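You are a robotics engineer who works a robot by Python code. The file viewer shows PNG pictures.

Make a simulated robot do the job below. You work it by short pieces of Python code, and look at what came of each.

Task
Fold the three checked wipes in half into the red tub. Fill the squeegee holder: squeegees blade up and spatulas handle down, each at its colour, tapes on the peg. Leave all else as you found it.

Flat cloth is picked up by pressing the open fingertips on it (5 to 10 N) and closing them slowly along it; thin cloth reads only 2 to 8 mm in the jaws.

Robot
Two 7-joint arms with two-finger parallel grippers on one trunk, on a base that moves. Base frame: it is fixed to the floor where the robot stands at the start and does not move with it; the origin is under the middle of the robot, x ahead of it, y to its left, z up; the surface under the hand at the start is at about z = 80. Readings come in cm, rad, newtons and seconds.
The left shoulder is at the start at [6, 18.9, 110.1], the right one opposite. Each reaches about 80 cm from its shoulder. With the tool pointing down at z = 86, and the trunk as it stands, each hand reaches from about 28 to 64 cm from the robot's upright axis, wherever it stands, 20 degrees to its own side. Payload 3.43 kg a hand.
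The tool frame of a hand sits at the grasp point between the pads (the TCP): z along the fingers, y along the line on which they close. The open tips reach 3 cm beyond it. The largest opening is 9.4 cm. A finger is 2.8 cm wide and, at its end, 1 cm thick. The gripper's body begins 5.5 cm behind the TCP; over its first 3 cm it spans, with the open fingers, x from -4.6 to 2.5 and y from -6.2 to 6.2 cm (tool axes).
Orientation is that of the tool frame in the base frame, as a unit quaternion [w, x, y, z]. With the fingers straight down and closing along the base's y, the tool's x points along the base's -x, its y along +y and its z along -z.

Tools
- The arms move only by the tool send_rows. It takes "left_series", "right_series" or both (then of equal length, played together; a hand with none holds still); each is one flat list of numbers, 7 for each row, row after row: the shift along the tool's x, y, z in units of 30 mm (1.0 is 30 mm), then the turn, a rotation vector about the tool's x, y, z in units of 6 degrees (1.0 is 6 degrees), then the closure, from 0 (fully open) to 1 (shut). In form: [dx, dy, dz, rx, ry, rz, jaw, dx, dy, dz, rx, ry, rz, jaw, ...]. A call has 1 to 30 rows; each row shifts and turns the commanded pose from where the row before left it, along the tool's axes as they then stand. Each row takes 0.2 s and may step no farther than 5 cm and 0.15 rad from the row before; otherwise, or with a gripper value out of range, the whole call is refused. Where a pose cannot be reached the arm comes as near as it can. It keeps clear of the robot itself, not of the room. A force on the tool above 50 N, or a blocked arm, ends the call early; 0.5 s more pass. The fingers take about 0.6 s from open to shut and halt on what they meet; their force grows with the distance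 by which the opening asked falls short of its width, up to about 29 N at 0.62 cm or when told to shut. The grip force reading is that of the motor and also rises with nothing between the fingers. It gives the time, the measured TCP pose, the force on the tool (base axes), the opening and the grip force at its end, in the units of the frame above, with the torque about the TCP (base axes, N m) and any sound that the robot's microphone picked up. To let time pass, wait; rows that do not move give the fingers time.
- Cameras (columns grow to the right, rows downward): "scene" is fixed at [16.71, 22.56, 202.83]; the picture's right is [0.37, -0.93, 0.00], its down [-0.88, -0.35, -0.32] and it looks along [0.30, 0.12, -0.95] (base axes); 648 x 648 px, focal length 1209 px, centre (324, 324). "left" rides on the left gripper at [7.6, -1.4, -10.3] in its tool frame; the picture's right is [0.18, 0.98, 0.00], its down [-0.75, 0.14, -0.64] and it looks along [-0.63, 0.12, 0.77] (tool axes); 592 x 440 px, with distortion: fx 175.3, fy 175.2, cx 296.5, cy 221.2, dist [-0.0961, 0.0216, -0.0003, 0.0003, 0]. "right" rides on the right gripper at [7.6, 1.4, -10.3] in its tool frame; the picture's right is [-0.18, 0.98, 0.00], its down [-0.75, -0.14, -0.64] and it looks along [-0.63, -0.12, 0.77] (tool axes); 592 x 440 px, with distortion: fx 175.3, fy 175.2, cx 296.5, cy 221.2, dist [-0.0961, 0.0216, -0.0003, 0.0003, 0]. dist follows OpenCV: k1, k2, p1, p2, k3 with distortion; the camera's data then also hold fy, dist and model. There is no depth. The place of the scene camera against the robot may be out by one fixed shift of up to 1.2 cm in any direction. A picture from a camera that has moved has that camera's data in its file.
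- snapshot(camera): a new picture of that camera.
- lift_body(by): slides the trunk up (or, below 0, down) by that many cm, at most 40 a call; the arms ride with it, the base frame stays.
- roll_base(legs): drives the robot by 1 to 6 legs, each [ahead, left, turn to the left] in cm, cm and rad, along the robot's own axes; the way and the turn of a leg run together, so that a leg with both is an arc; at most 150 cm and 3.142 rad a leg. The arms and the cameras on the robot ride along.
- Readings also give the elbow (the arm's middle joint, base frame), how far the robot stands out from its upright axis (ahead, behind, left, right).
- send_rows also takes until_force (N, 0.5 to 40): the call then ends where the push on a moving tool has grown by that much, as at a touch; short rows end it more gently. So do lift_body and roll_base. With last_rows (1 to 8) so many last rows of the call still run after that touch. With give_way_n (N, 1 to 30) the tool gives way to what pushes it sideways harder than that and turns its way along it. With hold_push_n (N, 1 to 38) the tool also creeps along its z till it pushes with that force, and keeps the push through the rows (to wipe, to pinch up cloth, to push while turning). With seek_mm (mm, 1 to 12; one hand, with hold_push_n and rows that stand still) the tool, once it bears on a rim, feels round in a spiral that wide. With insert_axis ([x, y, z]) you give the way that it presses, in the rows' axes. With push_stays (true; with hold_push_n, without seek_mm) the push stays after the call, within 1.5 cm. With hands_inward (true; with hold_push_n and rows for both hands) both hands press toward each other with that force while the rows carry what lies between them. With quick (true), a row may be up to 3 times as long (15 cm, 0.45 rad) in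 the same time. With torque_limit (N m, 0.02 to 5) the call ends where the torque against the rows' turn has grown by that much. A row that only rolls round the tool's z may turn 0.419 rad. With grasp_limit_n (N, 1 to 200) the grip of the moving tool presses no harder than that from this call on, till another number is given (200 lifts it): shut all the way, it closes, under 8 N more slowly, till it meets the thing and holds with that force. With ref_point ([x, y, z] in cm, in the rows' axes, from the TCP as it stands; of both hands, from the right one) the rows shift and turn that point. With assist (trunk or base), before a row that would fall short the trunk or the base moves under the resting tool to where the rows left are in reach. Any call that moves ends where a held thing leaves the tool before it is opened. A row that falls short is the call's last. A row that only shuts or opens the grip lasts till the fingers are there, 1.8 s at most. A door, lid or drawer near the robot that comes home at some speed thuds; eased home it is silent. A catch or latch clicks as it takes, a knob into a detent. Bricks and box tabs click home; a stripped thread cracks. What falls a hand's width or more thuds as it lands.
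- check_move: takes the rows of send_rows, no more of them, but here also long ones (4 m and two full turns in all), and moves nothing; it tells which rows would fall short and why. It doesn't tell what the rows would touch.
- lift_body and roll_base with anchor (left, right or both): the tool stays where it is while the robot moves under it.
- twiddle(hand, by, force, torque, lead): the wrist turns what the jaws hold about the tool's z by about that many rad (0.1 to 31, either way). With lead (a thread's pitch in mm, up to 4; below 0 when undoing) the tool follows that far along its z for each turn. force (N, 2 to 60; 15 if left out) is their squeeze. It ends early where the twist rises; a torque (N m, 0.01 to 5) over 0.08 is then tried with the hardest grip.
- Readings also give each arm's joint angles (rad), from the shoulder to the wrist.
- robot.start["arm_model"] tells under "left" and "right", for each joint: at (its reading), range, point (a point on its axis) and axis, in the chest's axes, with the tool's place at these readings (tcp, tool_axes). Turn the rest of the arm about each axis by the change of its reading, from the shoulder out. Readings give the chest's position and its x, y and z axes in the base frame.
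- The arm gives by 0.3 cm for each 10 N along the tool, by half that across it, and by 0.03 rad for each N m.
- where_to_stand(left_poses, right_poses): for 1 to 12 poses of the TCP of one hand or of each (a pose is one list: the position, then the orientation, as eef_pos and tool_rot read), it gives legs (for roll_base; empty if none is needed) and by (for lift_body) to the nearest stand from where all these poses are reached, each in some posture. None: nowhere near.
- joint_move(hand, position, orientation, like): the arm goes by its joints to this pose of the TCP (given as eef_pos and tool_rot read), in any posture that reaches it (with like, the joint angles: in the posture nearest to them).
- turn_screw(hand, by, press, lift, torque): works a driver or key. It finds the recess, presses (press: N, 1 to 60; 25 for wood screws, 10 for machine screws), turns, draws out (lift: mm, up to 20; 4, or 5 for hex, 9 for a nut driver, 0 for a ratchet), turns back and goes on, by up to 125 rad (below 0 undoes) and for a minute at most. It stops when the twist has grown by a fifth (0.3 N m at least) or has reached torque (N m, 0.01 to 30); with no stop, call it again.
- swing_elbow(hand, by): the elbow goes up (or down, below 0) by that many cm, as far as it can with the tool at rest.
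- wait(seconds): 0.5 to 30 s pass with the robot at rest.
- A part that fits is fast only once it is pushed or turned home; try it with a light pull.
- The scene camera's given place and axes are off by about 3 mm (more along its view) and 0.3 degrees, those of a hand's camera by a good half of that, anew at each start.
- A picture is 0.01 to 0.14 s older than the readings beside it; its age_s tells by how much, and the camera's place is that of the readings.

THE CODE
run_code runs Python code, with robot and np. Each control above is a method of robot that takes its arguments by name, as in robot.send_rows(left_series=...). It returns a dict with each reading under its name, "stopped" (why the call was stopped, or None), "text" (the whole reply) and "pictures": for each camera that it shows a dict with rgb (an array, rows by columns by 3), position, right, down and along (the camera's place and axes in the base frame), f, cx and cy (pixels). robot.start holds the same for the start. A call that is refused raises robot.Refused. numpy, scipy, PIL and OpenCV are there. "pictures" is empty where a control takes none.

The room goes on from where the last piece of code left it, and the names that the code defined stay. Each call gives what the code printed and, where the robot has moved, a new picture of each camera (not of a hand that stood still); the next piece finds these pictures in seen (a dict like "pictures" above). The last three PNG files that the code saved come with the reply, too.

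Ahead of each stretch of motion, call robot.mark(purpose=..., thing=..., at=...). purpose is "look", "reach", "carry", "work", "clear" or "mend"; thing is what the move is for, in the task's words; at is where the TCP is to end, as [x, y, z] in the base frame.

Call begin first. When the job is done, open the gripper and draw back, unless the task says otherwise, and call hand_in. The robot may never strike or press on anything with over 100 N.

Request:
begin()

```text
The code runs in /workdir/runs/start0.
time_s: 0.0
left_eef_pos: [31.41, 42.09, 105.92]
left_tool_rot: [0.002, 0.001, 1.0, 0.0]
left_contact_force: [0.0, 0.0, 0.0]
left_wrist_torque: [0.0, 0.0, 0.0]
left_finger_gap: 9.41
left_finger_force: 0.1
left_joint angles: [0.74, 0.269, -0.075, 2.035, 0.002, 0.909, -0.744]
left_elbow: [13.93, 26.1, 140.3]
right_eef_pos: [34.76, 1.1, 98.86]
right_tool_rot: [-0.004, 0.001, 1.0, -0.003]
right_contact_force: [0.0, 0.0, 0.0]
right_wrist_torque: [0.0, 0.0, 0.0]
right_finger_gap: 9.41
right_finger_force: 0.1
right_joint angles: [-0.606, 0.225, 0.309, 1.887, 0.002, 0.73, 0.607]
right_elbow: [18.01, -10.61, 137.51]
trunk travel left (down, up): [-67.3, 31.7]
robot x, y, heading: [-0.06, -0.03, -0.005]
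stands out: [40.0, 23.0, 48.0, 28.0]
chest position: [0.09, 0.12, 110.07]
chest axes: [[1.0, 0.0, -0.0009], [0.0, 1.0, -0.0011], [0.0009, 0.0011, 1.0]]
at 0 s; pictures: scene, right, left
```

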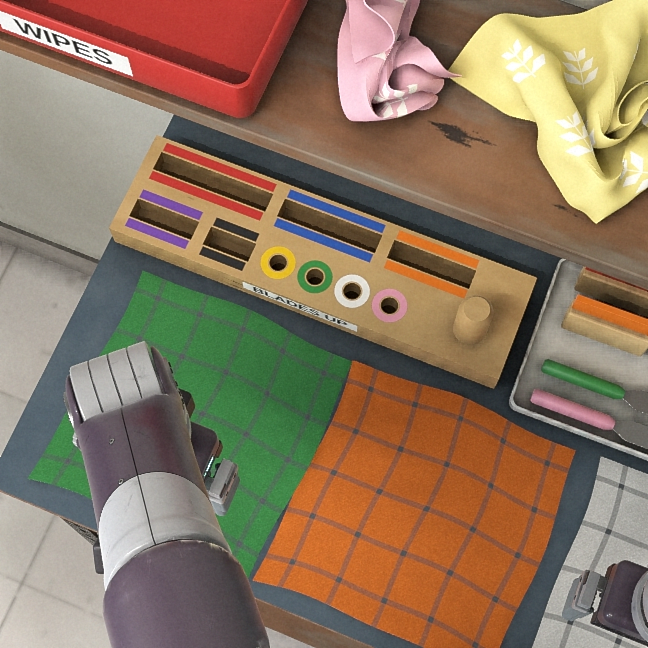

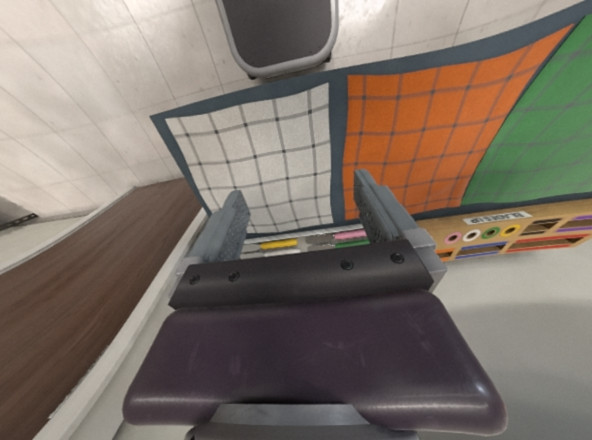

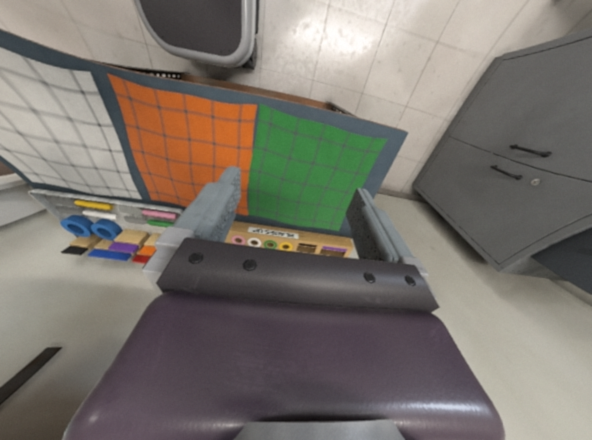

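```python
import json, cv2
from PIL import Image
s=robot.start
for k,v in s.items():
    if k not in('pictures',): print(k, v)
for k,p in s['pictures'].items():
    print(k,{a:(b if a!='rgb' else b.shape) for a,b in p.items()})
print([m for m in dir(robot) if not m.startswith('_')])
def save(name,img,crop=None,sc=2):
    im=Image.fromarray(img)
    if crop: im=im.crop(crop)
    im=im.resize((int(im.width*sc),int(im.height*sc)),Image.BICUBIC)
    im.save(name)
save('a.png',s['pictures']['scene']['rgb'],None,2)
save('b.png',s['pictures']['left']['rgb'],None,2.5)
save('c.png',s['pictures']['right']['rgb'],None,2.5)
```

```text
stopped None
text time_s: 0.0
left_eef_pos: [31.41, 42.09, 105.92]
left_tool_rot: [0.002, 0.001, 1.0, 0.0]
left_contact_force: [0.0, 0.0, 0.0]
left_wrist_torque: [0.0, 0.0, 0.0]
left_finger_gap: 9.41
left_finger_force: 0.1
left_joint angles: [0.74, 0.269, -0.075, 2.035, 0.002, 0.909, -0.744]
left_elbow: [13.93, 26.1, 140.3]
right_eef_pos: [34.76, 1.1, 98.86]
right_tool_rot: [-0.004, 0.001, 1.0, -0.003]
right_contact_force: [0.0, 0.0, 0.0]
right_wrist_torque: [0.0, 0.0, 0.0]
right_finger_gap: 9.41
right_finger_force: 0.1
right_joint angles: [-0.606, 0.225, 0.309, 1.887, 0.002, 0.73, 0.607]
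right_elbow: [18.01, -10.61, 137.51]
trunk travel left (down, up): [-67.3, 31.7]
robot x, y, heading: [-0.06, -0.03, -0.005]
stands out: [40.0, 23.0, 48.0, 28.0]
chest position: [0.09, 0.12, 110.07]
chest axes: [[1.0, 0.0, -0.0009], [0.0, 1.0, -0.0011], [0.0009, 0.0011, 1.0]]
time_s 0.0
left_eef_pos [31.41, 42.09, 105.92]
left_tool_rot [0.002, 0.001, 1.0, 0.0]
left_contact_force [0.0, 0.0, 0.0]
left_wrist_torque [0.0, 0.0, 0.0]
left_finger_gap 9.41
left_finger_force 0.1
left_joint angles [0.74, 0.269, -0.075, 2.035, 0.002, 0.909, -0.744]
left_elbow [13.93, 26.1, 140.3]
right_eef_pos [34.76, 1.1, 98.86]
right_tool_rot [-0.004, 0.001, 1.0, -0.003]
right_contact_force [0.0, 0.0, 0.0]
right_wrist_torque [0.0, 0.0, 0.0]
right_finger_gap 9.41
right_finger_force 0.1
right_joint angles [-0.606, 0.225, 0.309, 1.887, 0.002, 0.73, 0.607]
right_elbow [18.01, -10.61, 137.51]
trunk travel left (down, up) [-67.3, 31.7]
robot x, y, heading [-0.06, -0.03, -0.005]
stands out [40.0, 23.0, 48.0, 28.0]
chest position [0.09, 0.12, 110.07]
chest axes [[1.0, 0.0, -0.0009], [0.0, 1.0, -0.0011], [0.0009, 0.0011, 1.0]]
arm_model {'left': {'at': [0.74037, 0.26861, -0.0754, 2.03575, 0.00192, 0.90879, -0.74421], 'range': [[-2.25147, 2.25147], [-0.31416, 2.70526], [-0.45379, 1.65806], [0.03491, 2.56563], [-2.86234, 2.86234], [-2.00713, 0.95993], [-3.00197, 3.00197]], 'point': [[5.91, 18.77, -9.93], [5.9, 18.76, 0.07], [8.99, 21.58, 15.38], [13.74, 25.92, 30.3], [20.36, 31.97, 27.77], [31.12, 41.8, 16.54], [31.15, 41.82, 9.54]], 'axis': [[-0.0009, -0.0011, 1.0], [-0.6746, 0.7382, 0.0002], [-0.6746, 0.7382, 0.0002], [-0.6746, 0.7382, 0.0002], [-0.5846, -0.5344, 0.6105], [-0.6755, 0.7374, -0.0014], [-0.0049, -0.0026, 1.0]], 'slides': [False, False, False, False, False, False, False], 'tcp': [31.22, 41.85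, -3.96], 'tool_axes': [[-1.0, 0.0026, -0.0049], [0.0026, 1.0, 0.0026], [0.0049, 0.0026, -1.0]]}, 'right': {'at': [-0.60598, 0.22497, 0.30945, 1.8867, 0.00157, 0.72955, 0.60703], 'range': [[-2.25147, 2.25147], [-0.31416, 2.70526], [-0.45379, 1.65806], [0.03491, 2.56563], [-2.86234, 2.86234], [-2.00713, 0.95993], [-3.00197, 3.00197]], 'point': [[5.91, -19.0, -9.98], [5.9, -19.01, 0.02], [8.79, -17.01, 15.51], [17.88, -10.72, 27.42], [24.72, -5.98, 23.21], [34.71, 0.95, 9.41], [34.66, 0.93, 2.41]], 'axis': [[0.0009, 0.0011, -1.0], [-0.5695, 0.822, 0.0004], [-0.5695, 0.822, 0.0004], [-0.5695, 0.822, 0.0004], [0.543, 0.3766, -0.7506], [-0.5686, 0.8226, 0.0014], [-0.0072, -0.0033, -1.0]], 'slides': [False, False, False, False, False, False, False], 'tcp': [34.56, 0.88, -11.09], 'tool_axes': [[-1.0, 0.0022, 0.0071], [0.0022, 1.0, -0.0033], [-0.0072, -0.0033, -1.0]]}}
scene {'position': array([ 16.71,  22.56, 202.83]), 'right': array([ 0.3674, -0.9301,  0.    ]), 'down': array([-0.8808, -0.348 , -0.3211]), 'along': array([ 0.2986,  0.118 , -0.947 ]), 'f': 1209.2, 'cx': 324.0, 'cy': 324.0, 'age_s': 0.092, 'rgb': (648, 648, 3)}
right {'position': array([ 27.19,   2.63, 109.22]), 'right': array([ 0.1845,  0.9828, -0.0062]), 'down': array([ 0.7585, -0.1384,  0.6369]), 'along': array([ 0.625 , -0.1222, -0.771 ]), 'f': 175.3, 'cx': 296.5, 'cy': 221.2, 'fy': 175.2, 'dist': array([-0.0961,  0.0216, -0.0003,  0.0003,  0.    ]), 'model': 'radial', 'age_s': 0.015, 'rgb': (440, 592, 3)}
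left {'position': array([ 23.69,  40.59, 116.12]), 'right': array([-1.832e-01,  9.831e-01,  4.000e-04]), 'down': array([0.7509, 0.1397, 0.6455]), 'along': array([ 0.6345,  0.1185, -0.7638]), 'f': 175.3, 'cx': 296.5, 'cy': 221.2, 'fy': 175.2, 'dist': array([-0.0961,  0.0216, -0.0003,  0.0003,  0.    ]), 'model': 'radial', 'age_s': 0.04, 'rgb': (440, 592, 3)}
['Refused', 'start']
at 0 s; pictures: a.png, b.png, c.png
```

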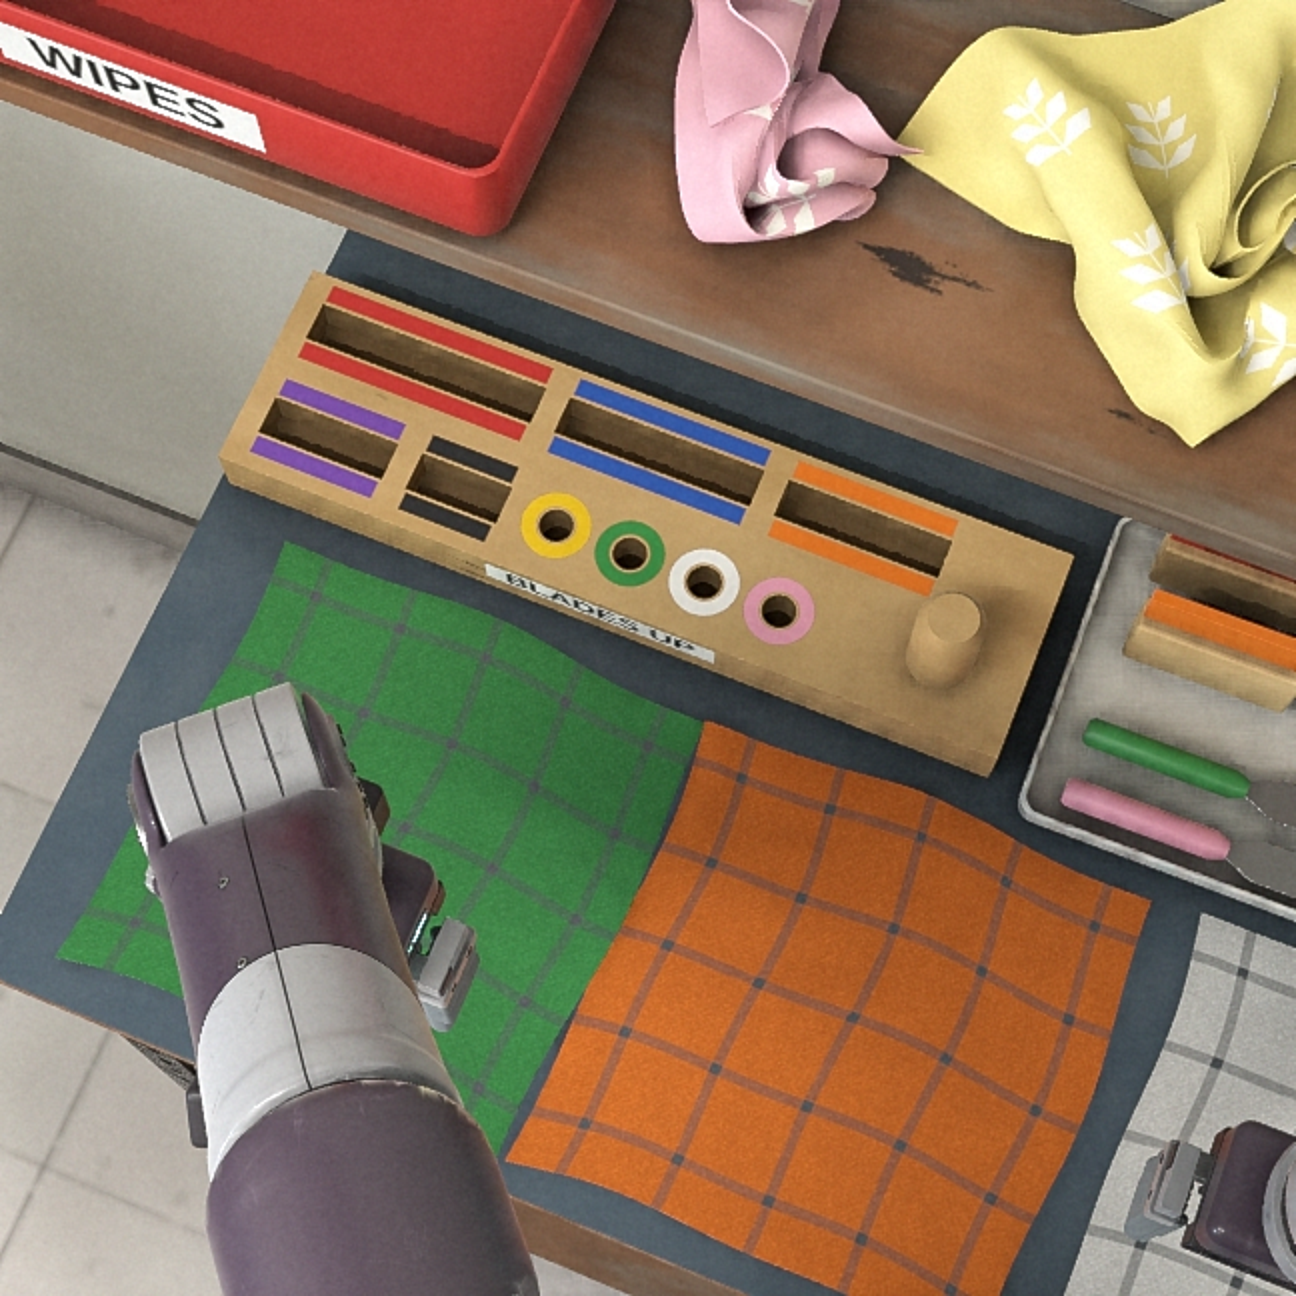

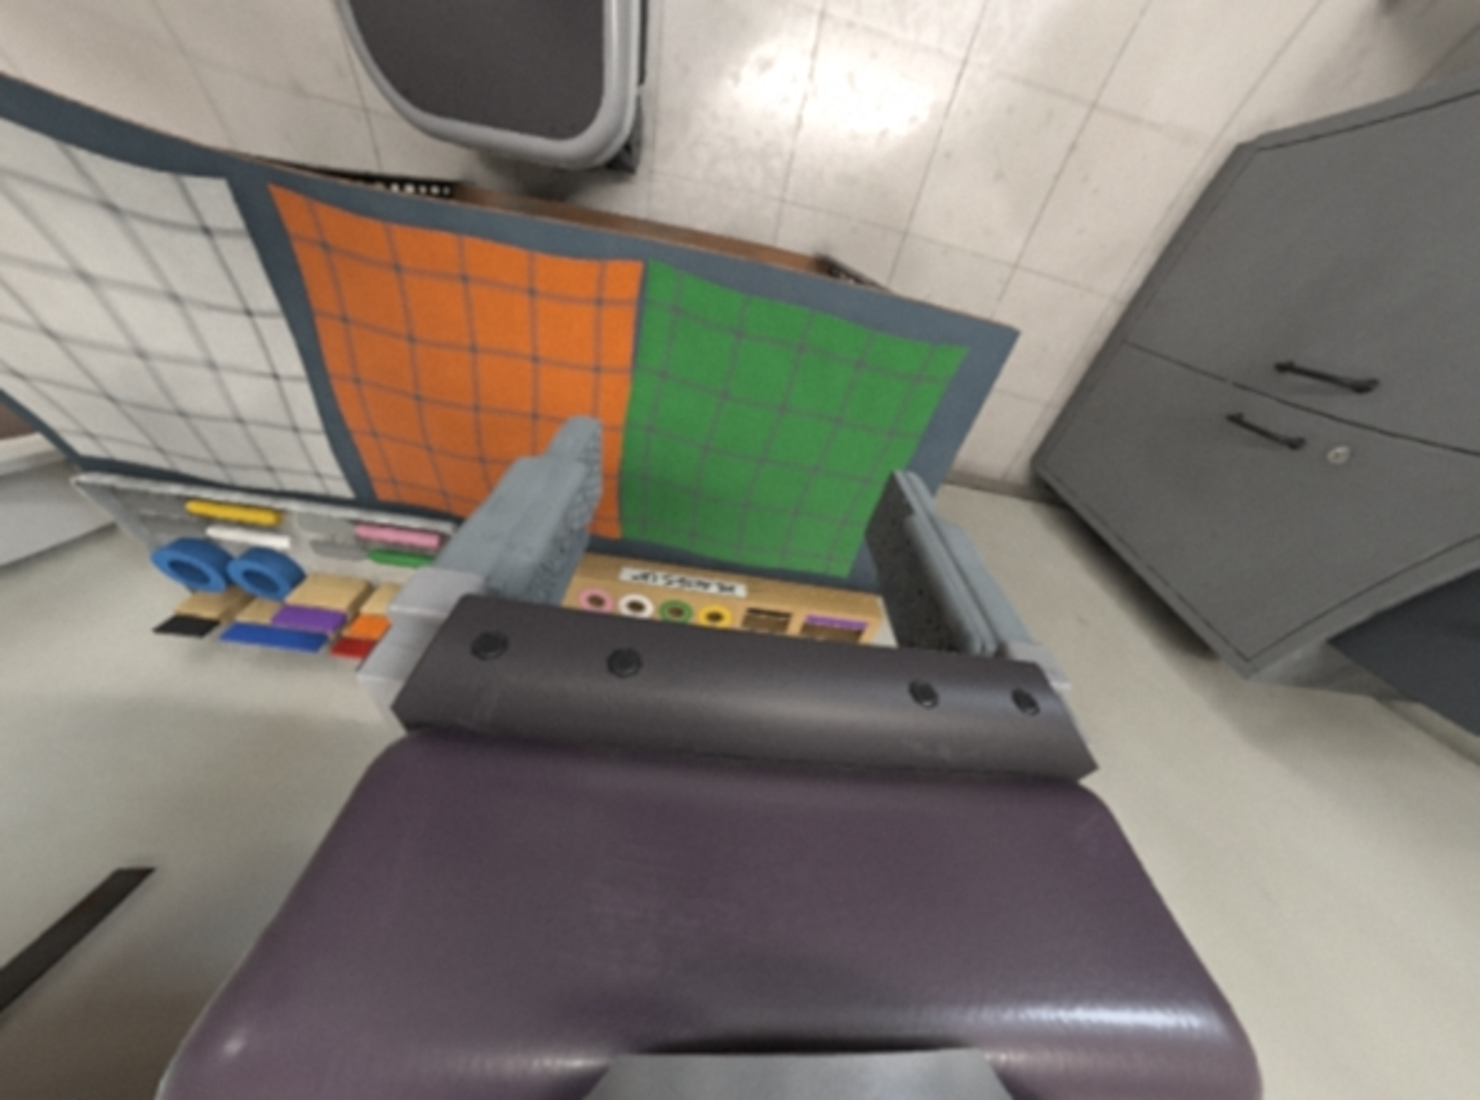

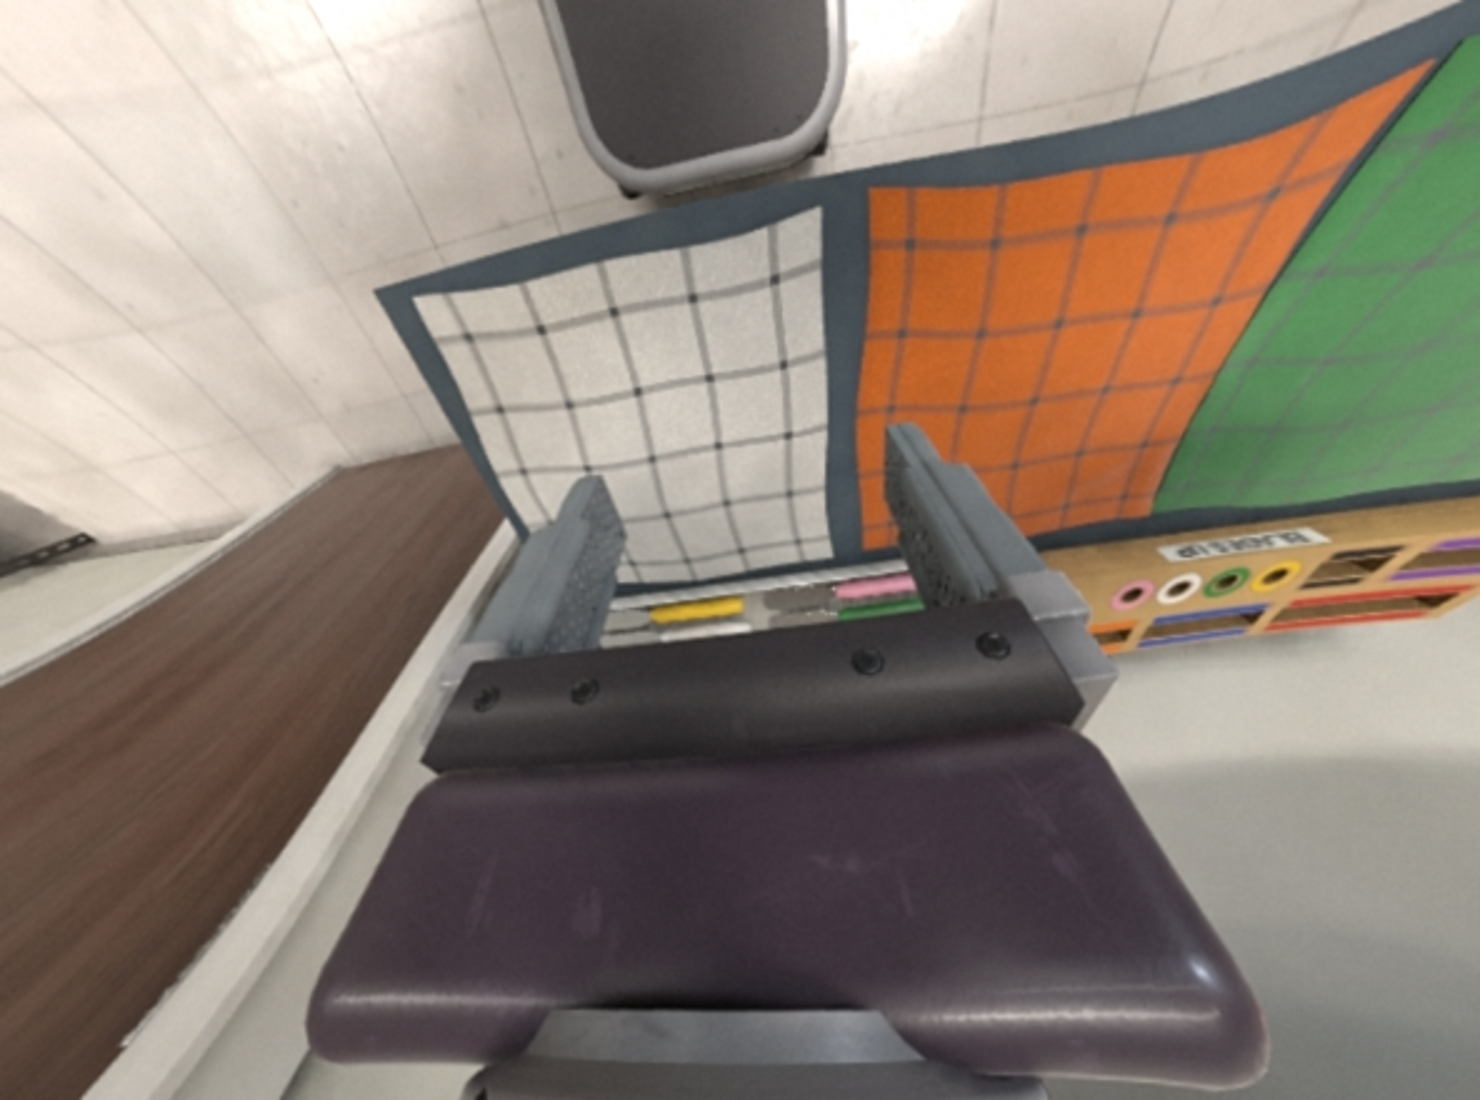

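```python
from scipy.spatial.transform import Rotation as Rot
np.set_printoptions(precision=2,suppress=True,linewidth=160)
def ray(p,u,v):
    if 'dist' in p:
        K=np.array([[p['f'],0,p['cx']],[0,p.get('fy',p['f']),p['cy']],[0,0,1.]])
        x=cv2.undistortPointsIter(np.array([[[u,v]]],float),K,np.array(p['dist'],float),None,None,(cv2.TERM_CRITERIA_COUNT|cv2.TERM_CRITERIA_EPS,100,1e-9))[0,0]
    else: x=[(u-p['cx'])/p['f'],(v-p['cy'])/p['f']]
    d=np.array(p['along'])+x[0]*np.array(p['right'])+x[1]*np.array(p['down'])
    return np.array(p['position'],float),d/np.linalg.norm(d)
def onz(p,u,v,z):
    o,d=ray(p,u,v); return o+d*(z-o[2])/d[2]
def proj(p,X):
    X=np.atleast_2d(np.array(X,float))-p['position']
    z=X@p['along']; x=X@p['right']/z; y=X@p['down']/z
    if 'dist' in p:
        k1,k2,p1,p2,k3=p['dist']; r2=x*x+y*y; f=1+k1*r2+k2*r2**2+k3*r2**3
        x,y=x*f+2*p1*x*y+p2*(r2+2*x*x), y*f+p1*(r2+2*y*y)+2*p2*x*y
    return np.stack([p['cx']+p['f']*x,p['cy']+p.get('fy',p['f'])*y],1)
def tri(*obs):
    A=np.zeros((3,3));b=np.zeros(3);R=[]
    for p,u,v in obs:
        o,d=ray(p,u,v);M=np.eye(3)-np.outer(d,d);A+=M;b+=M@o;R.append((o,M))
    X=np.linalg.solve(A,b)
    return X,[round(float(np.linalg.norm(M@(X-o))),2) for o,M in R]
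def ortho(p,z,x0,x1,y0,y1,ppc=15,name=None,grid=5):
    xs=np.arange(x1,x0,-1/ppc);ys=np.arange(y1,y0,-1/ppc)
    XX,YY=np.meshgrid(xs,ys,indexing='ij')
    P=np.stack([XX.ravel(),YY.ravel(),np.full(XX.size,z)],1)
    uv=proj(p,P); 
    D=P-p['position']; zz=D@p['along']; bad=(zz<0.4*np.linalg.norm(D,axis=1)); uv[bad]=-100
    im=cv2.remap(p['rgb'],uv[:,0].reshape(XX.shape).astype('f4'),uv[:,1].reshape(XX.shape).astype('f4'),cv2.INTER_CUBIC)
    im=np.ascontiguousarray(im)
    if grid:
        ov=im.copy()
        for x in np.arange(np.ceil(x0/grid)*grid,x1,grid):
            r=int(round((x1-x)*ppc));cv2.line(ov,(0,r),(im.shape[1],r),(0,255,255),1)
        for y in np.arange(np.ceil(y0/grid)*grid,y1,grid):
            c=int(round((y1-y)*ppc));cv2.line(ov,(c,0),(c,im.shape[0]),(0,255,255),1)
        im=cv2.addWeighted(im,0.7,ov,0.3,0)
        for x in np.arange(np.ceil(x0/grid)*grid,x1,grid):
            cv2.putText(im,'%g'%x,(2,int((x1-x)*ppc)-2),0,0.45,(255,255,0),1)
        for y in np.arange(np.ceil(y0/grid)*grid,y1,grid):
            cv2.putText(im,'%g'%y,(int((y1-y)*ppc)+2,12),0,0.45,(255,255,0),1)
    if name: Image.fromarray(im).save(name)
    return im
P0=robot.start['pictures']
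S0,L0,R0=P0['scene'],P0['left'],P0['right']
# common points
print('green/orange near corner',tri((S0,253.5,580),(L0,643/2.5,261/2.5),(R0,1437/2.5,60/2.5)))
print('orange far-left',tri((S0,352.5,360.5),(R0,1152/2.5,514/2.5),(L0,620/2.5,538/2.5)))
print('orange far-right',tri((S0,575,450),(R0,863/2.5,550/2.5),(L0,377/2.5,500/2.5)))
print('white far-left',tri((S0,600.5,456.5),(R0,833/2.5,558/2.5),(L0,355/2.5,498/2.5)))
print('green near-left',tri((S0,28,480),(L0,968/2.5,347/2.5)))
for n,a,b,c in [('pink',(389.5,305),(596,600),(1133,594)),('white',(352,290.5),(636,605),(1180,587)),('green',(314.5,276.5),(675,611),(1228,580)),('yellow',(278,262),(715,616),(1277,575))]:
    print(n,tri((S0,*a),(L0,b[0]/2.5,b[1]/2.5),(R0,c[0]/2.5,c[1]/2.5)))
ortho(S0,80,15,100,-20,75,12,'a.png')
ortho(L0,80,15,90,-35,75,12,'b.png')
ortho(R0,80,15,90,-35,75,12,'c.png')
```

```text
green/orange near corner (array([28.  , 34.41, 79.98]), [0.32, 0.26, 0.07])
orange far-left (array([52.85, 33.39, 80.55]), [0.28, 0.34, 0.52])
orange far-right (array([52.23,  8.53, 80.71]), [0.3, 0.38, 0.56])
white far-left (array([52.61,  5.94, 80.59]), [0.3, 0.27, 0.48])
green near-left (array([28.74, 59.54, 81.05]), [0.33, 0.33])
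pink (array([58.8 , 31.66, 84.08]), [0.22, 0.53, 0.4])
white (array([58.85, 35.89, 84.01]), [0.19, 0.52, 0.41])
green (array([58.86, 40.09, 84.05]), [0.21, 0.59, 0.47])
yellow (array([59.03, 44.36, 83.96]), [0.2, 0.53, 0.4])
at 0 s; pictures: a.png, b.png, c.png
```

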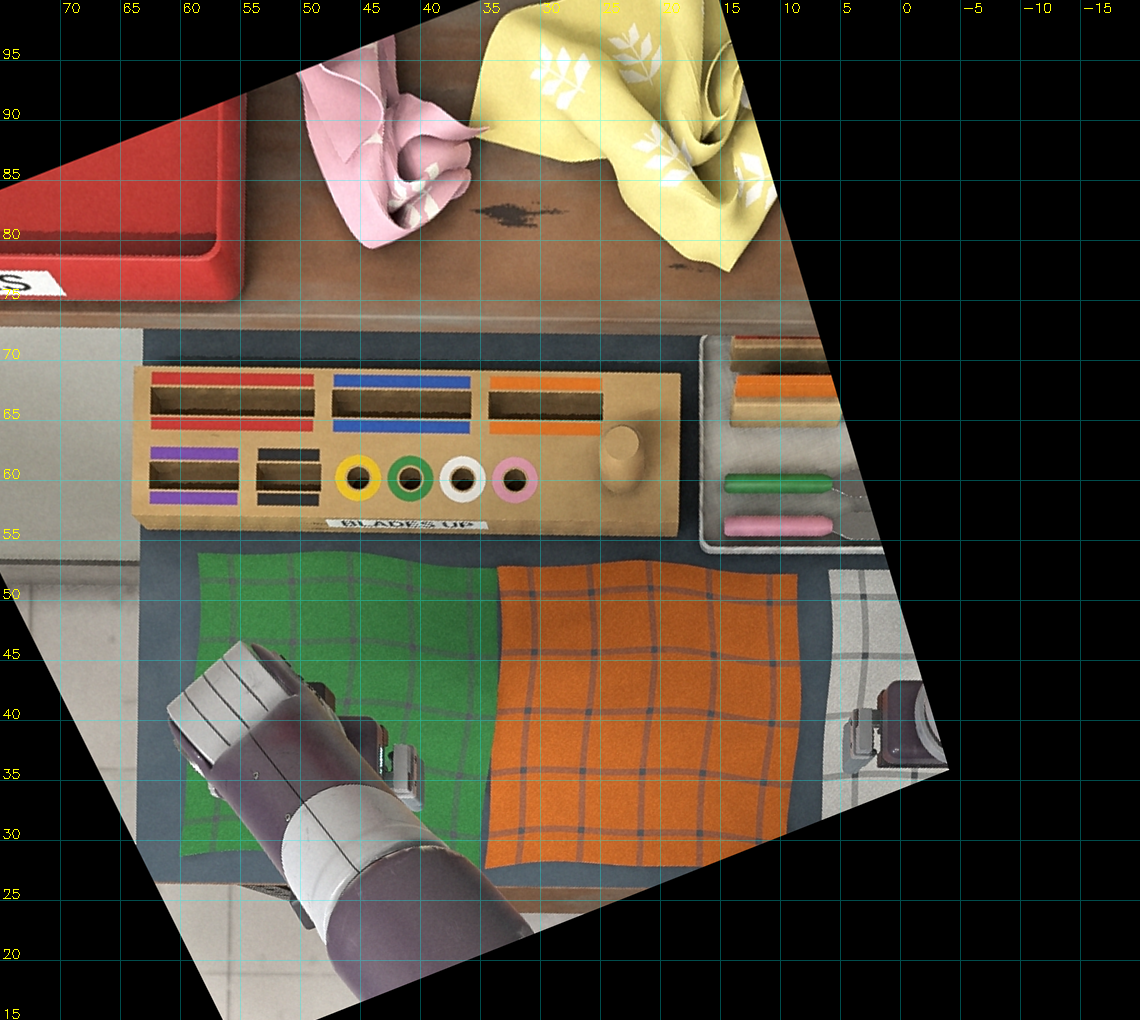

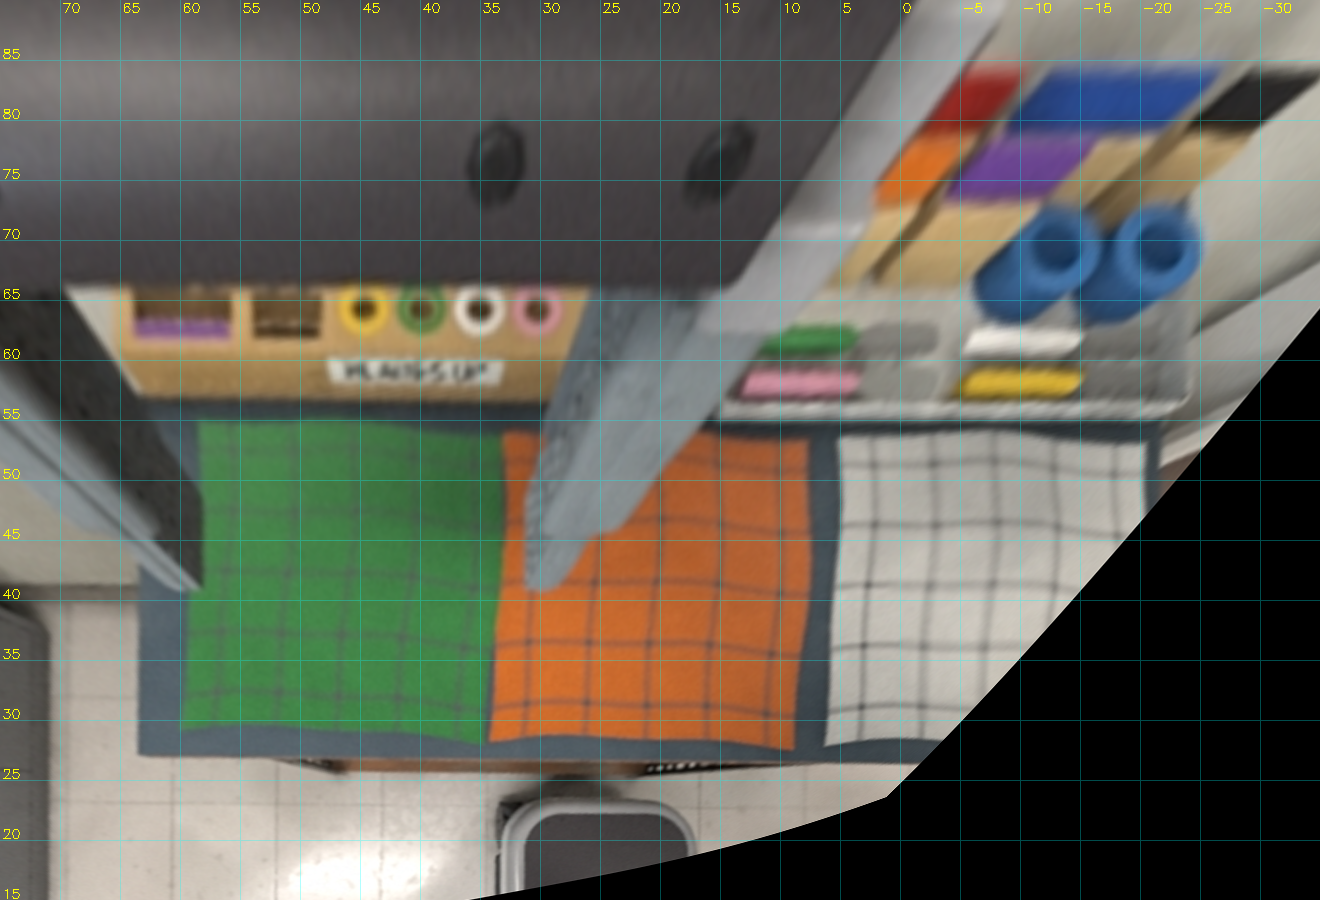

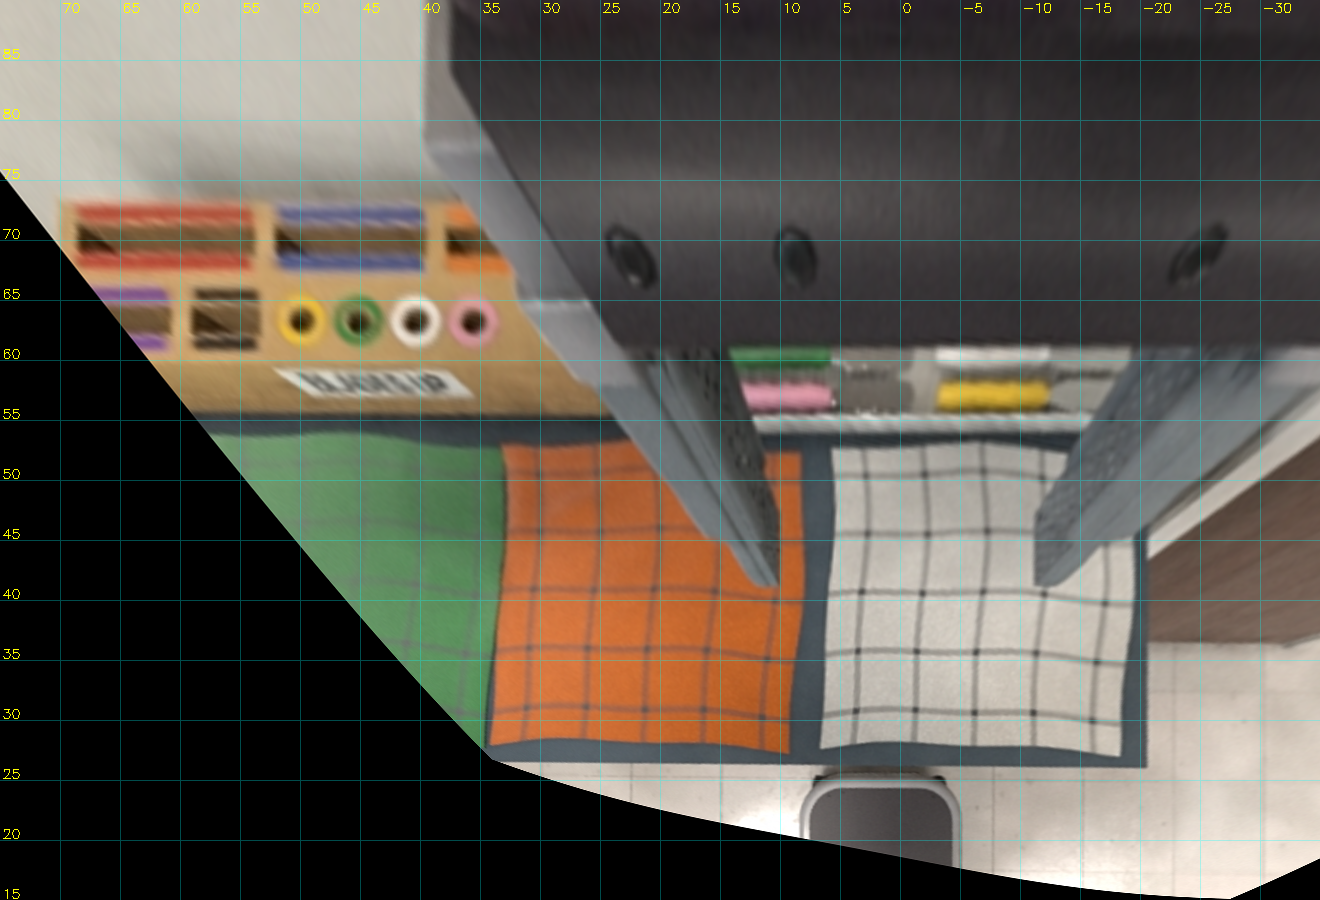

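```python
def onx(p,u,v,x):
    o,d=ray(p,u,v); return o+d*(x-o[0])/d[0]
for uv in [(62,348),(48,347),(0,402),(0,382),(0,439),(60,439),(591,439),(520,439),(591,380)]:
    print(uv,onx(L0,*uv,74))
for uv in [(0,439),(100,439),(520,439),(591,439),(591,305)]:
    print('R',uv,onx(R0,*uv,74))
print('skirting',onz(S0,0,243,0),onz(S0,95,272,0),onz(L0,400,198,0), onz(L0,410,192,0))
for z in (120,125,130,135,140):
    print(z,'shelf edge',onz(S0,172,115,z),onz(S0,560,259,z),'label mid',onz(S0,62,42,z+2),'tub corner',onz(S0,248,116,z))
save('a.png',S0['rgb'],(0,0,330,160),4)
save('b.png',S0['rgb'],(440,220,648,480),5)
save('c.png',L0['rgb'],(20,170,200,280),8)
Qd=[0,0,1,0]
for x in (60,62,64,66,68):
  for z in (88,):
    r=robot.where_to_stand(left_poses=[[x,19,z]+Qd]); print(x,z,r['text'] if isinstance(r,dict) else r)
```

```text
(62, 348) [ 74.    -0.38 107.97]
(48, 347) [ 74.    -2.81 107.73]
(0, 402) [ 74.    -0.9  113.86]
(0, 382) [ 74.    -3.84 111.7 ]
(0, 439) [ 74.     3.82 117.22]
(60, 439) [ 74.    11.16 118.43]
(591, 439) [ 74.   118.21 117.85]
(520, 439) [ 74.   100.33 119.59]
(591, 380) [ 74.   137.43 108.65]
R (0, 439) [ 74.  -70.4 110.5]
R (100, 439) [ 74.   -46.92 112.49]
R (520, 439) [ 74.    28.26 110.9 ]
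R (591, 439) [ 74.    36.46 109.58]
R (591, 305) [74.   57.47 93.46]
skirting [ 73.51 108.15   0.  ] [74.72 89.75  0.  ] [ 80.9  136.01  -0.  ] [ 74.14 141.1    0.  ]
120 shelf edge [ 54.31  49.97 120.  ] [ 53.92  18.57 120.  ] label mid [ 56.05  59.7  122.  ] tub corner [ 56.37  44.51 120.  ]
125 shelf edge [ 52.04  48.32 125.  ] [ 51.67  18.81 125.  ] label mid [ 53.61  57.4  127.  ] tub corner [ 53.98  43.19 125.  ]
130 shelf edge [ 49.77  46.66 130.  ] [ 49.43  19.05 130.  ] label mid [ 51.18  55.1  132.  ] tub corner [ 51.58  41.86 130.  ]
135 shelf edge [ 47.5   45.01 135.  ] [ 47.18  19.29 135.  ] label mid [ 48.75  52.8  137.  ] tub corner [ 49.19  40.54 135.  ]
140 shelf edge [ 45.23  43.36 140.  ] [ 44.93  19.53 140.  ] label mid [ 46.31  50.51 142.  ] tub corner [ 46.8   39.21 140.  ]
60 88 legs: [[-7.5, 7.5, 0.0], [0.0, 0.0, -1.047]]
by: 0.0
62 88 legs: [[0.0, 7.5, 0.0], [0.0, 0.0, -1.571]]
by: 0.0
64 88 legs: [[0.0, 15.0, 0.0], [0.0, 0.0, -1.571]]
by: 0.0
66 88 legs: [[0.0, 15.0, 0.0], [0.0, 0.0, -1.571]]
by: 0.0
68 88 legs: [[0.0, 22.5, 0.0], [0.0, 0.0, -1.571]]
by: 0.0
at 0 s; pictures: scene, a.png, b.png, c.png
```

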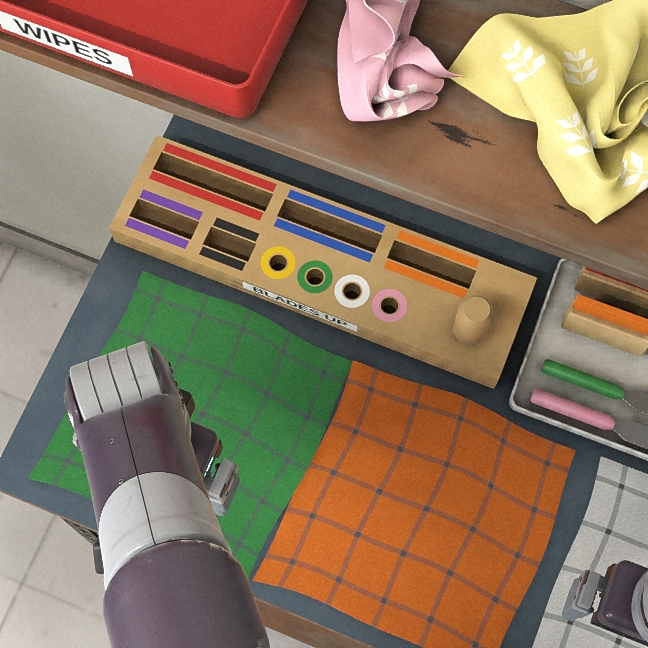

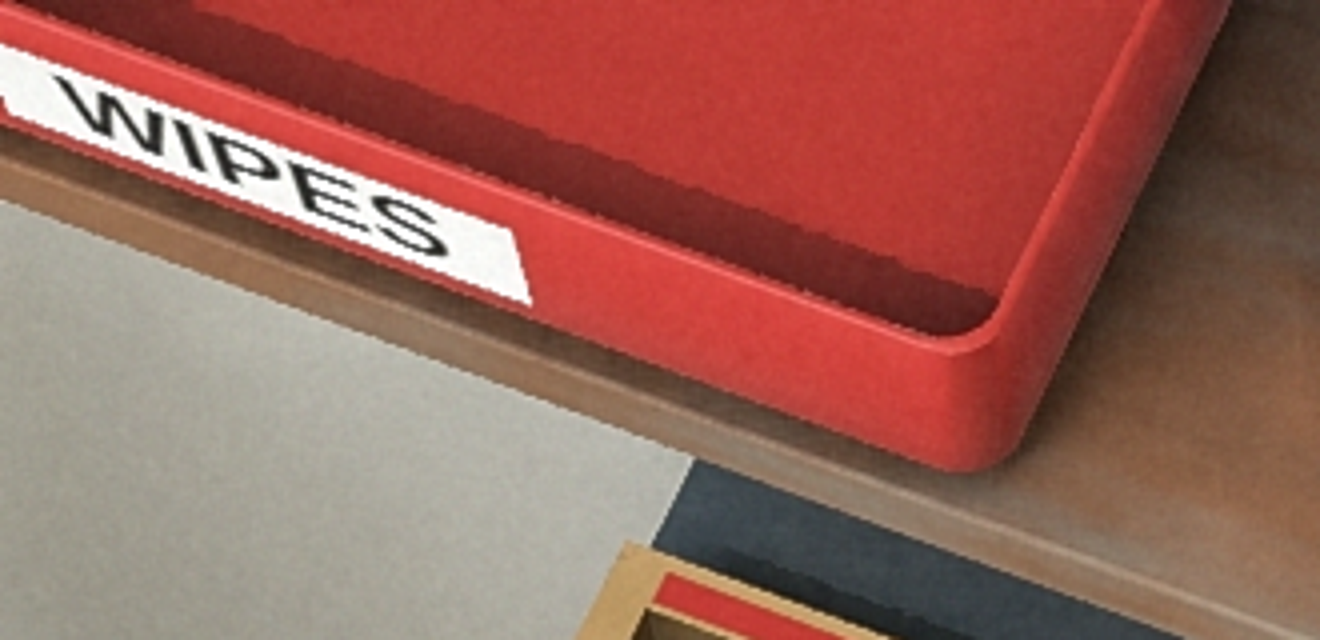

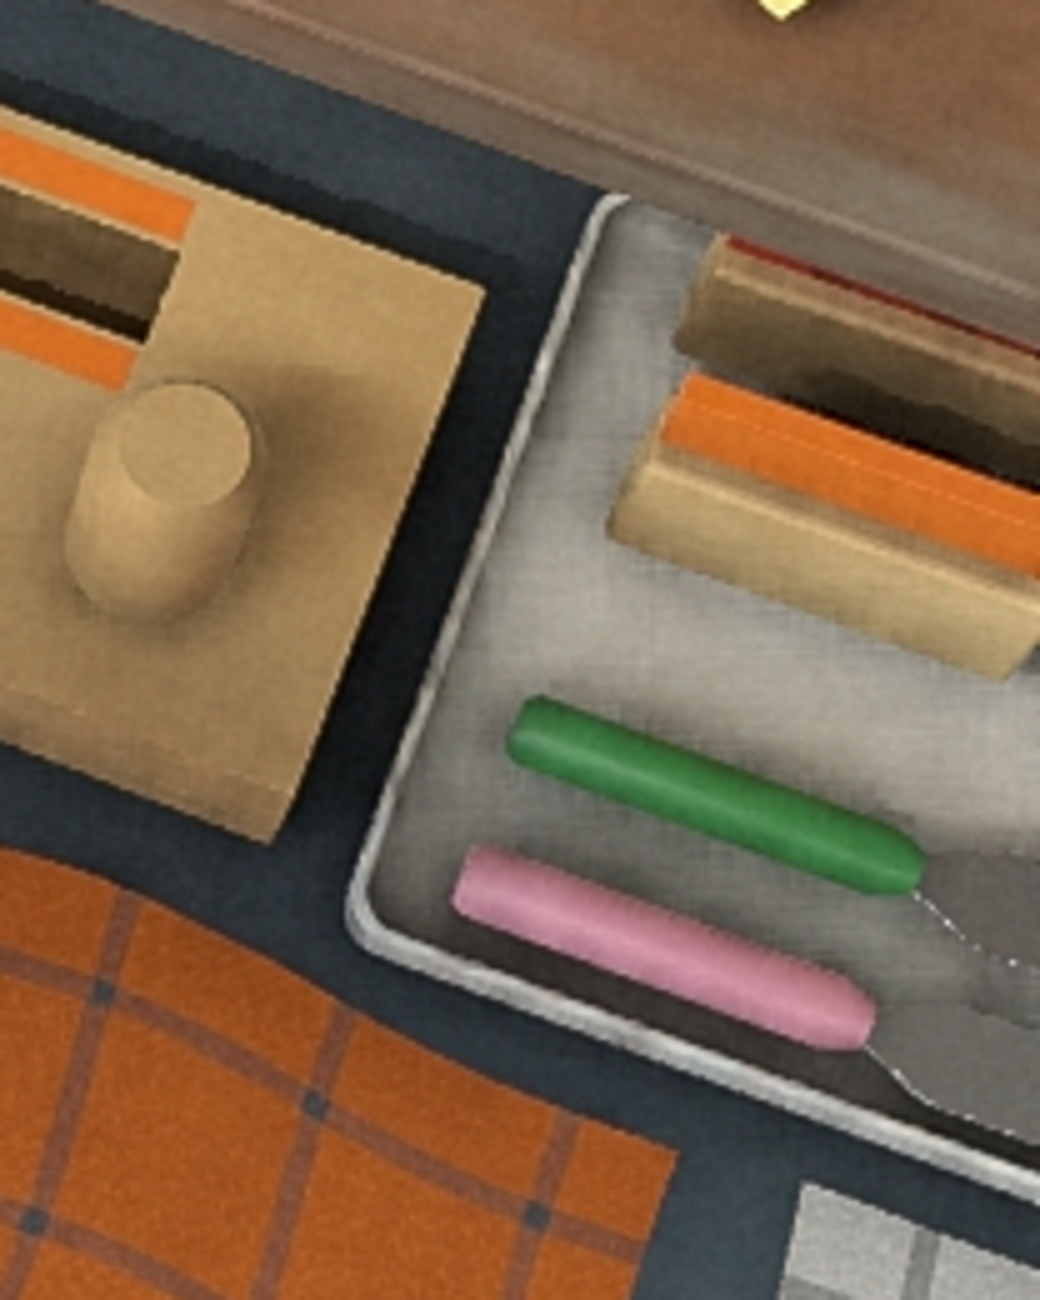

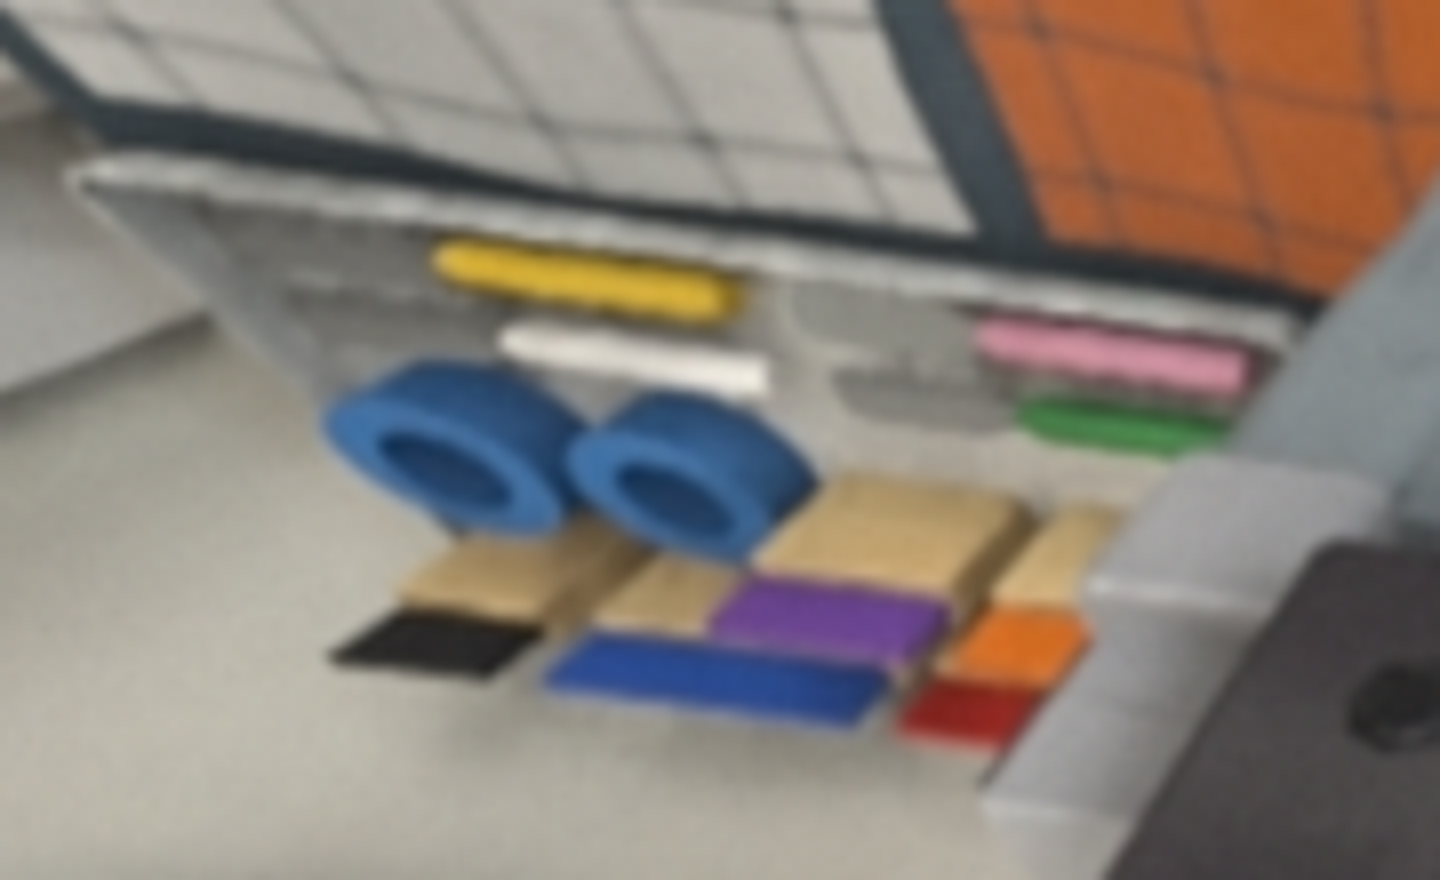

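```python
from scipy.spatial.transform import Slerp
ST=dict(robot.start)
LOG=[]
def upd(r):
    global ST
    for k,v in r.items():
        if k not in('pictures','text'): ST[k]=v
    LOG.append(r); return r
def q2R(q): return Rot.from_quat([q[1],q[2],q[3],q[0]])
def R2q(R):
    q=R.as_quat(); return [float(q[3]),float(q[0]),float(q[1]),float(q[2])]
def pose(h): return np.array(ST[h+'_eef_pos'],float),q2R(ST[h+'_tool_rot'])
def Rzx(z,x):
    z=np.array(z,float);z/=np.linalg.norm(z);x=np.array(x,float);x=x-z*(x@z);x/=np.linalg.norm(x)
    return Rot.from_matrix(np.stack([x,np.cross(z,x),z],1))
def rot(ax,deg): return Rot.from_rotvec(np.radians(deg)*np.array({'x':[1,0,0],'y':[0,1,0],'z':[0,0,1]}[ax],float))
JAW={'left':0.0,'right':0.0}
def g2j(g): return float(np.clip(1-g/9.41,0,1))
def plan(W,v=4.2,w=0.13,smooth=2.0,start=None):
    # W: {hand:[(pos,R,gap or None[,speed cm/row]),...]} same number of waypoints for each hand
    hs=list(W); n=len(W[hs[0]]); K={}
    for h in hs:
        p,R=pose(h) if start is None else start[h]; j=JAW[h]; K[h]=[(p,R,j)]
        for wp in W[h]:
            p=p if wp[0] is None else np.array(wp[0],float); R=R if wp[1] is None else wp[1]; j=j if wp[2] is None else g2j(wp[2]); K[h].append((p,R,j))
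    T=[0.]
    for i in range(n):
        d=0.2
        for h in hs:
            a,b=K[h][i],K[h][i+1]; vv=W[h][i][3] if len(W[h][i])>3 else v
            d=max(d,np.linalg.norm(b[0]-a[0])/vv,(a[1].inv()*b[1]).magnitude()/w,abs(b[2]-a[2])/0.35)
        T.append(T[-1]+d)
    T=np.array(T); N=int(np.ceil(T[-1]+smooth-1e-6)); T*= (N-smooth)/T[-1]
    out={};tr={}
    for h in hs:
        Ps=np.array([k[0] for k in K[h]]);sl=Slerp(T,Rot.concatenate([k[1] for k in K[h]]));Js=[k[2] for k in K[h]]
        rows=[];p0,R0_=K[h][0][:2];tr[h]=[]
        for k in range(1,N+1):
            ts=np.clip(np.linspace(k-smooth,k,15),0,T[-1])
            p=np.array([np.interp(ts,T,Ps[:,a]).mean() for a in range(3)]);R=sl(ts).mean();j=float(np.interp(ts,T,Js).mean())
            rows.append(list(R0_.inv().apply(p-p0)/3)+list((R0_.inv()*R).as_rotvec()/np.radians(6))+[min(1,max(0,j))]);p0,R0_=p,R;tr[h].append((p,R))
        out[h]=np.array(rows)
    plan.tr=tr
    return out
def ser(rows,a=0,b=None): return {h+'_series':[float(x) for x in np.array(r)[a:b].ravel()] for h,r in rows.items()}
def show(r,hs=('left','right')):
    print('t',r.get('time_s'),'stopped:',r.get('stopped'),'| base',r.get('robot x, y, heading'),'chest z',r.get('chest position',[0,0,0])[2])
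    for h in hs:
        if h+'_eef_pos' in r:
            R=q2R(r[h+'_tool_rot']).as_matrix()
            print(' ',h,r[h+'_eef_pos'],'z',R[:,2].round(3),'y',R[:,1].round(3),'F',r.get(h+'_contact_force'),'gap',r.get(h+'_finger_gap'),'gf',r.get(h+'_finger_force'),'elbow',r.get(h+'_elbow'),'q',r.get(h+'_joint angles'))
    known=('left_','right_','time_s','trunk travel','robot x','stands out','chest ')
    for l in r['text'].split('\n'):
        if l.strip() and not l.startswith(known): print('  >',l)
def send(rows,quiet=False,**kw):
    N=len(next(iter(rows.values())))
    nch=int(np.ceil(N/30)); ch=int(np.ceil(N/nch))
    for a in range(0,N,ch):
        r=upd(robot.send_rows(**ser(rows,a,a+ch),**kw))
        for h in rows: JAW[h]=float(np.array(rows[h])[a:a+ch][-1][6])
        if r['stopped']: break
    if not quiet or r['stopped']: show(r,list(rows))
    return r
def chk(rows):
    N=len(next(iter(rows.values())))
    if N>30:
        print('long',N)
    r=robot.check_move(**ser(rows,0,30)); print('rows',N,r['text']); return r
RL=Rzx([0,0,-1],[0,1,0]); RR=Rzx([0,0,-1],[0,-1,0])
# white wipe edges from right camera
im=ortho(R0,80.2,22,58,-24,12,25,'a.png',grid=2)
rows=plan({'left':[([40.4,2.7,90],RL,5.0)],'right':[([40.0,-15.3,90],RR,5.0)]})
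r=chk(rows); print(r.keys())
```

```text
rows 15 every row is in reach
dict_keys(['stopped', 'text', 'every row is in reach', 'pictures'])
at 0 s; pictures: scene, a.png
```

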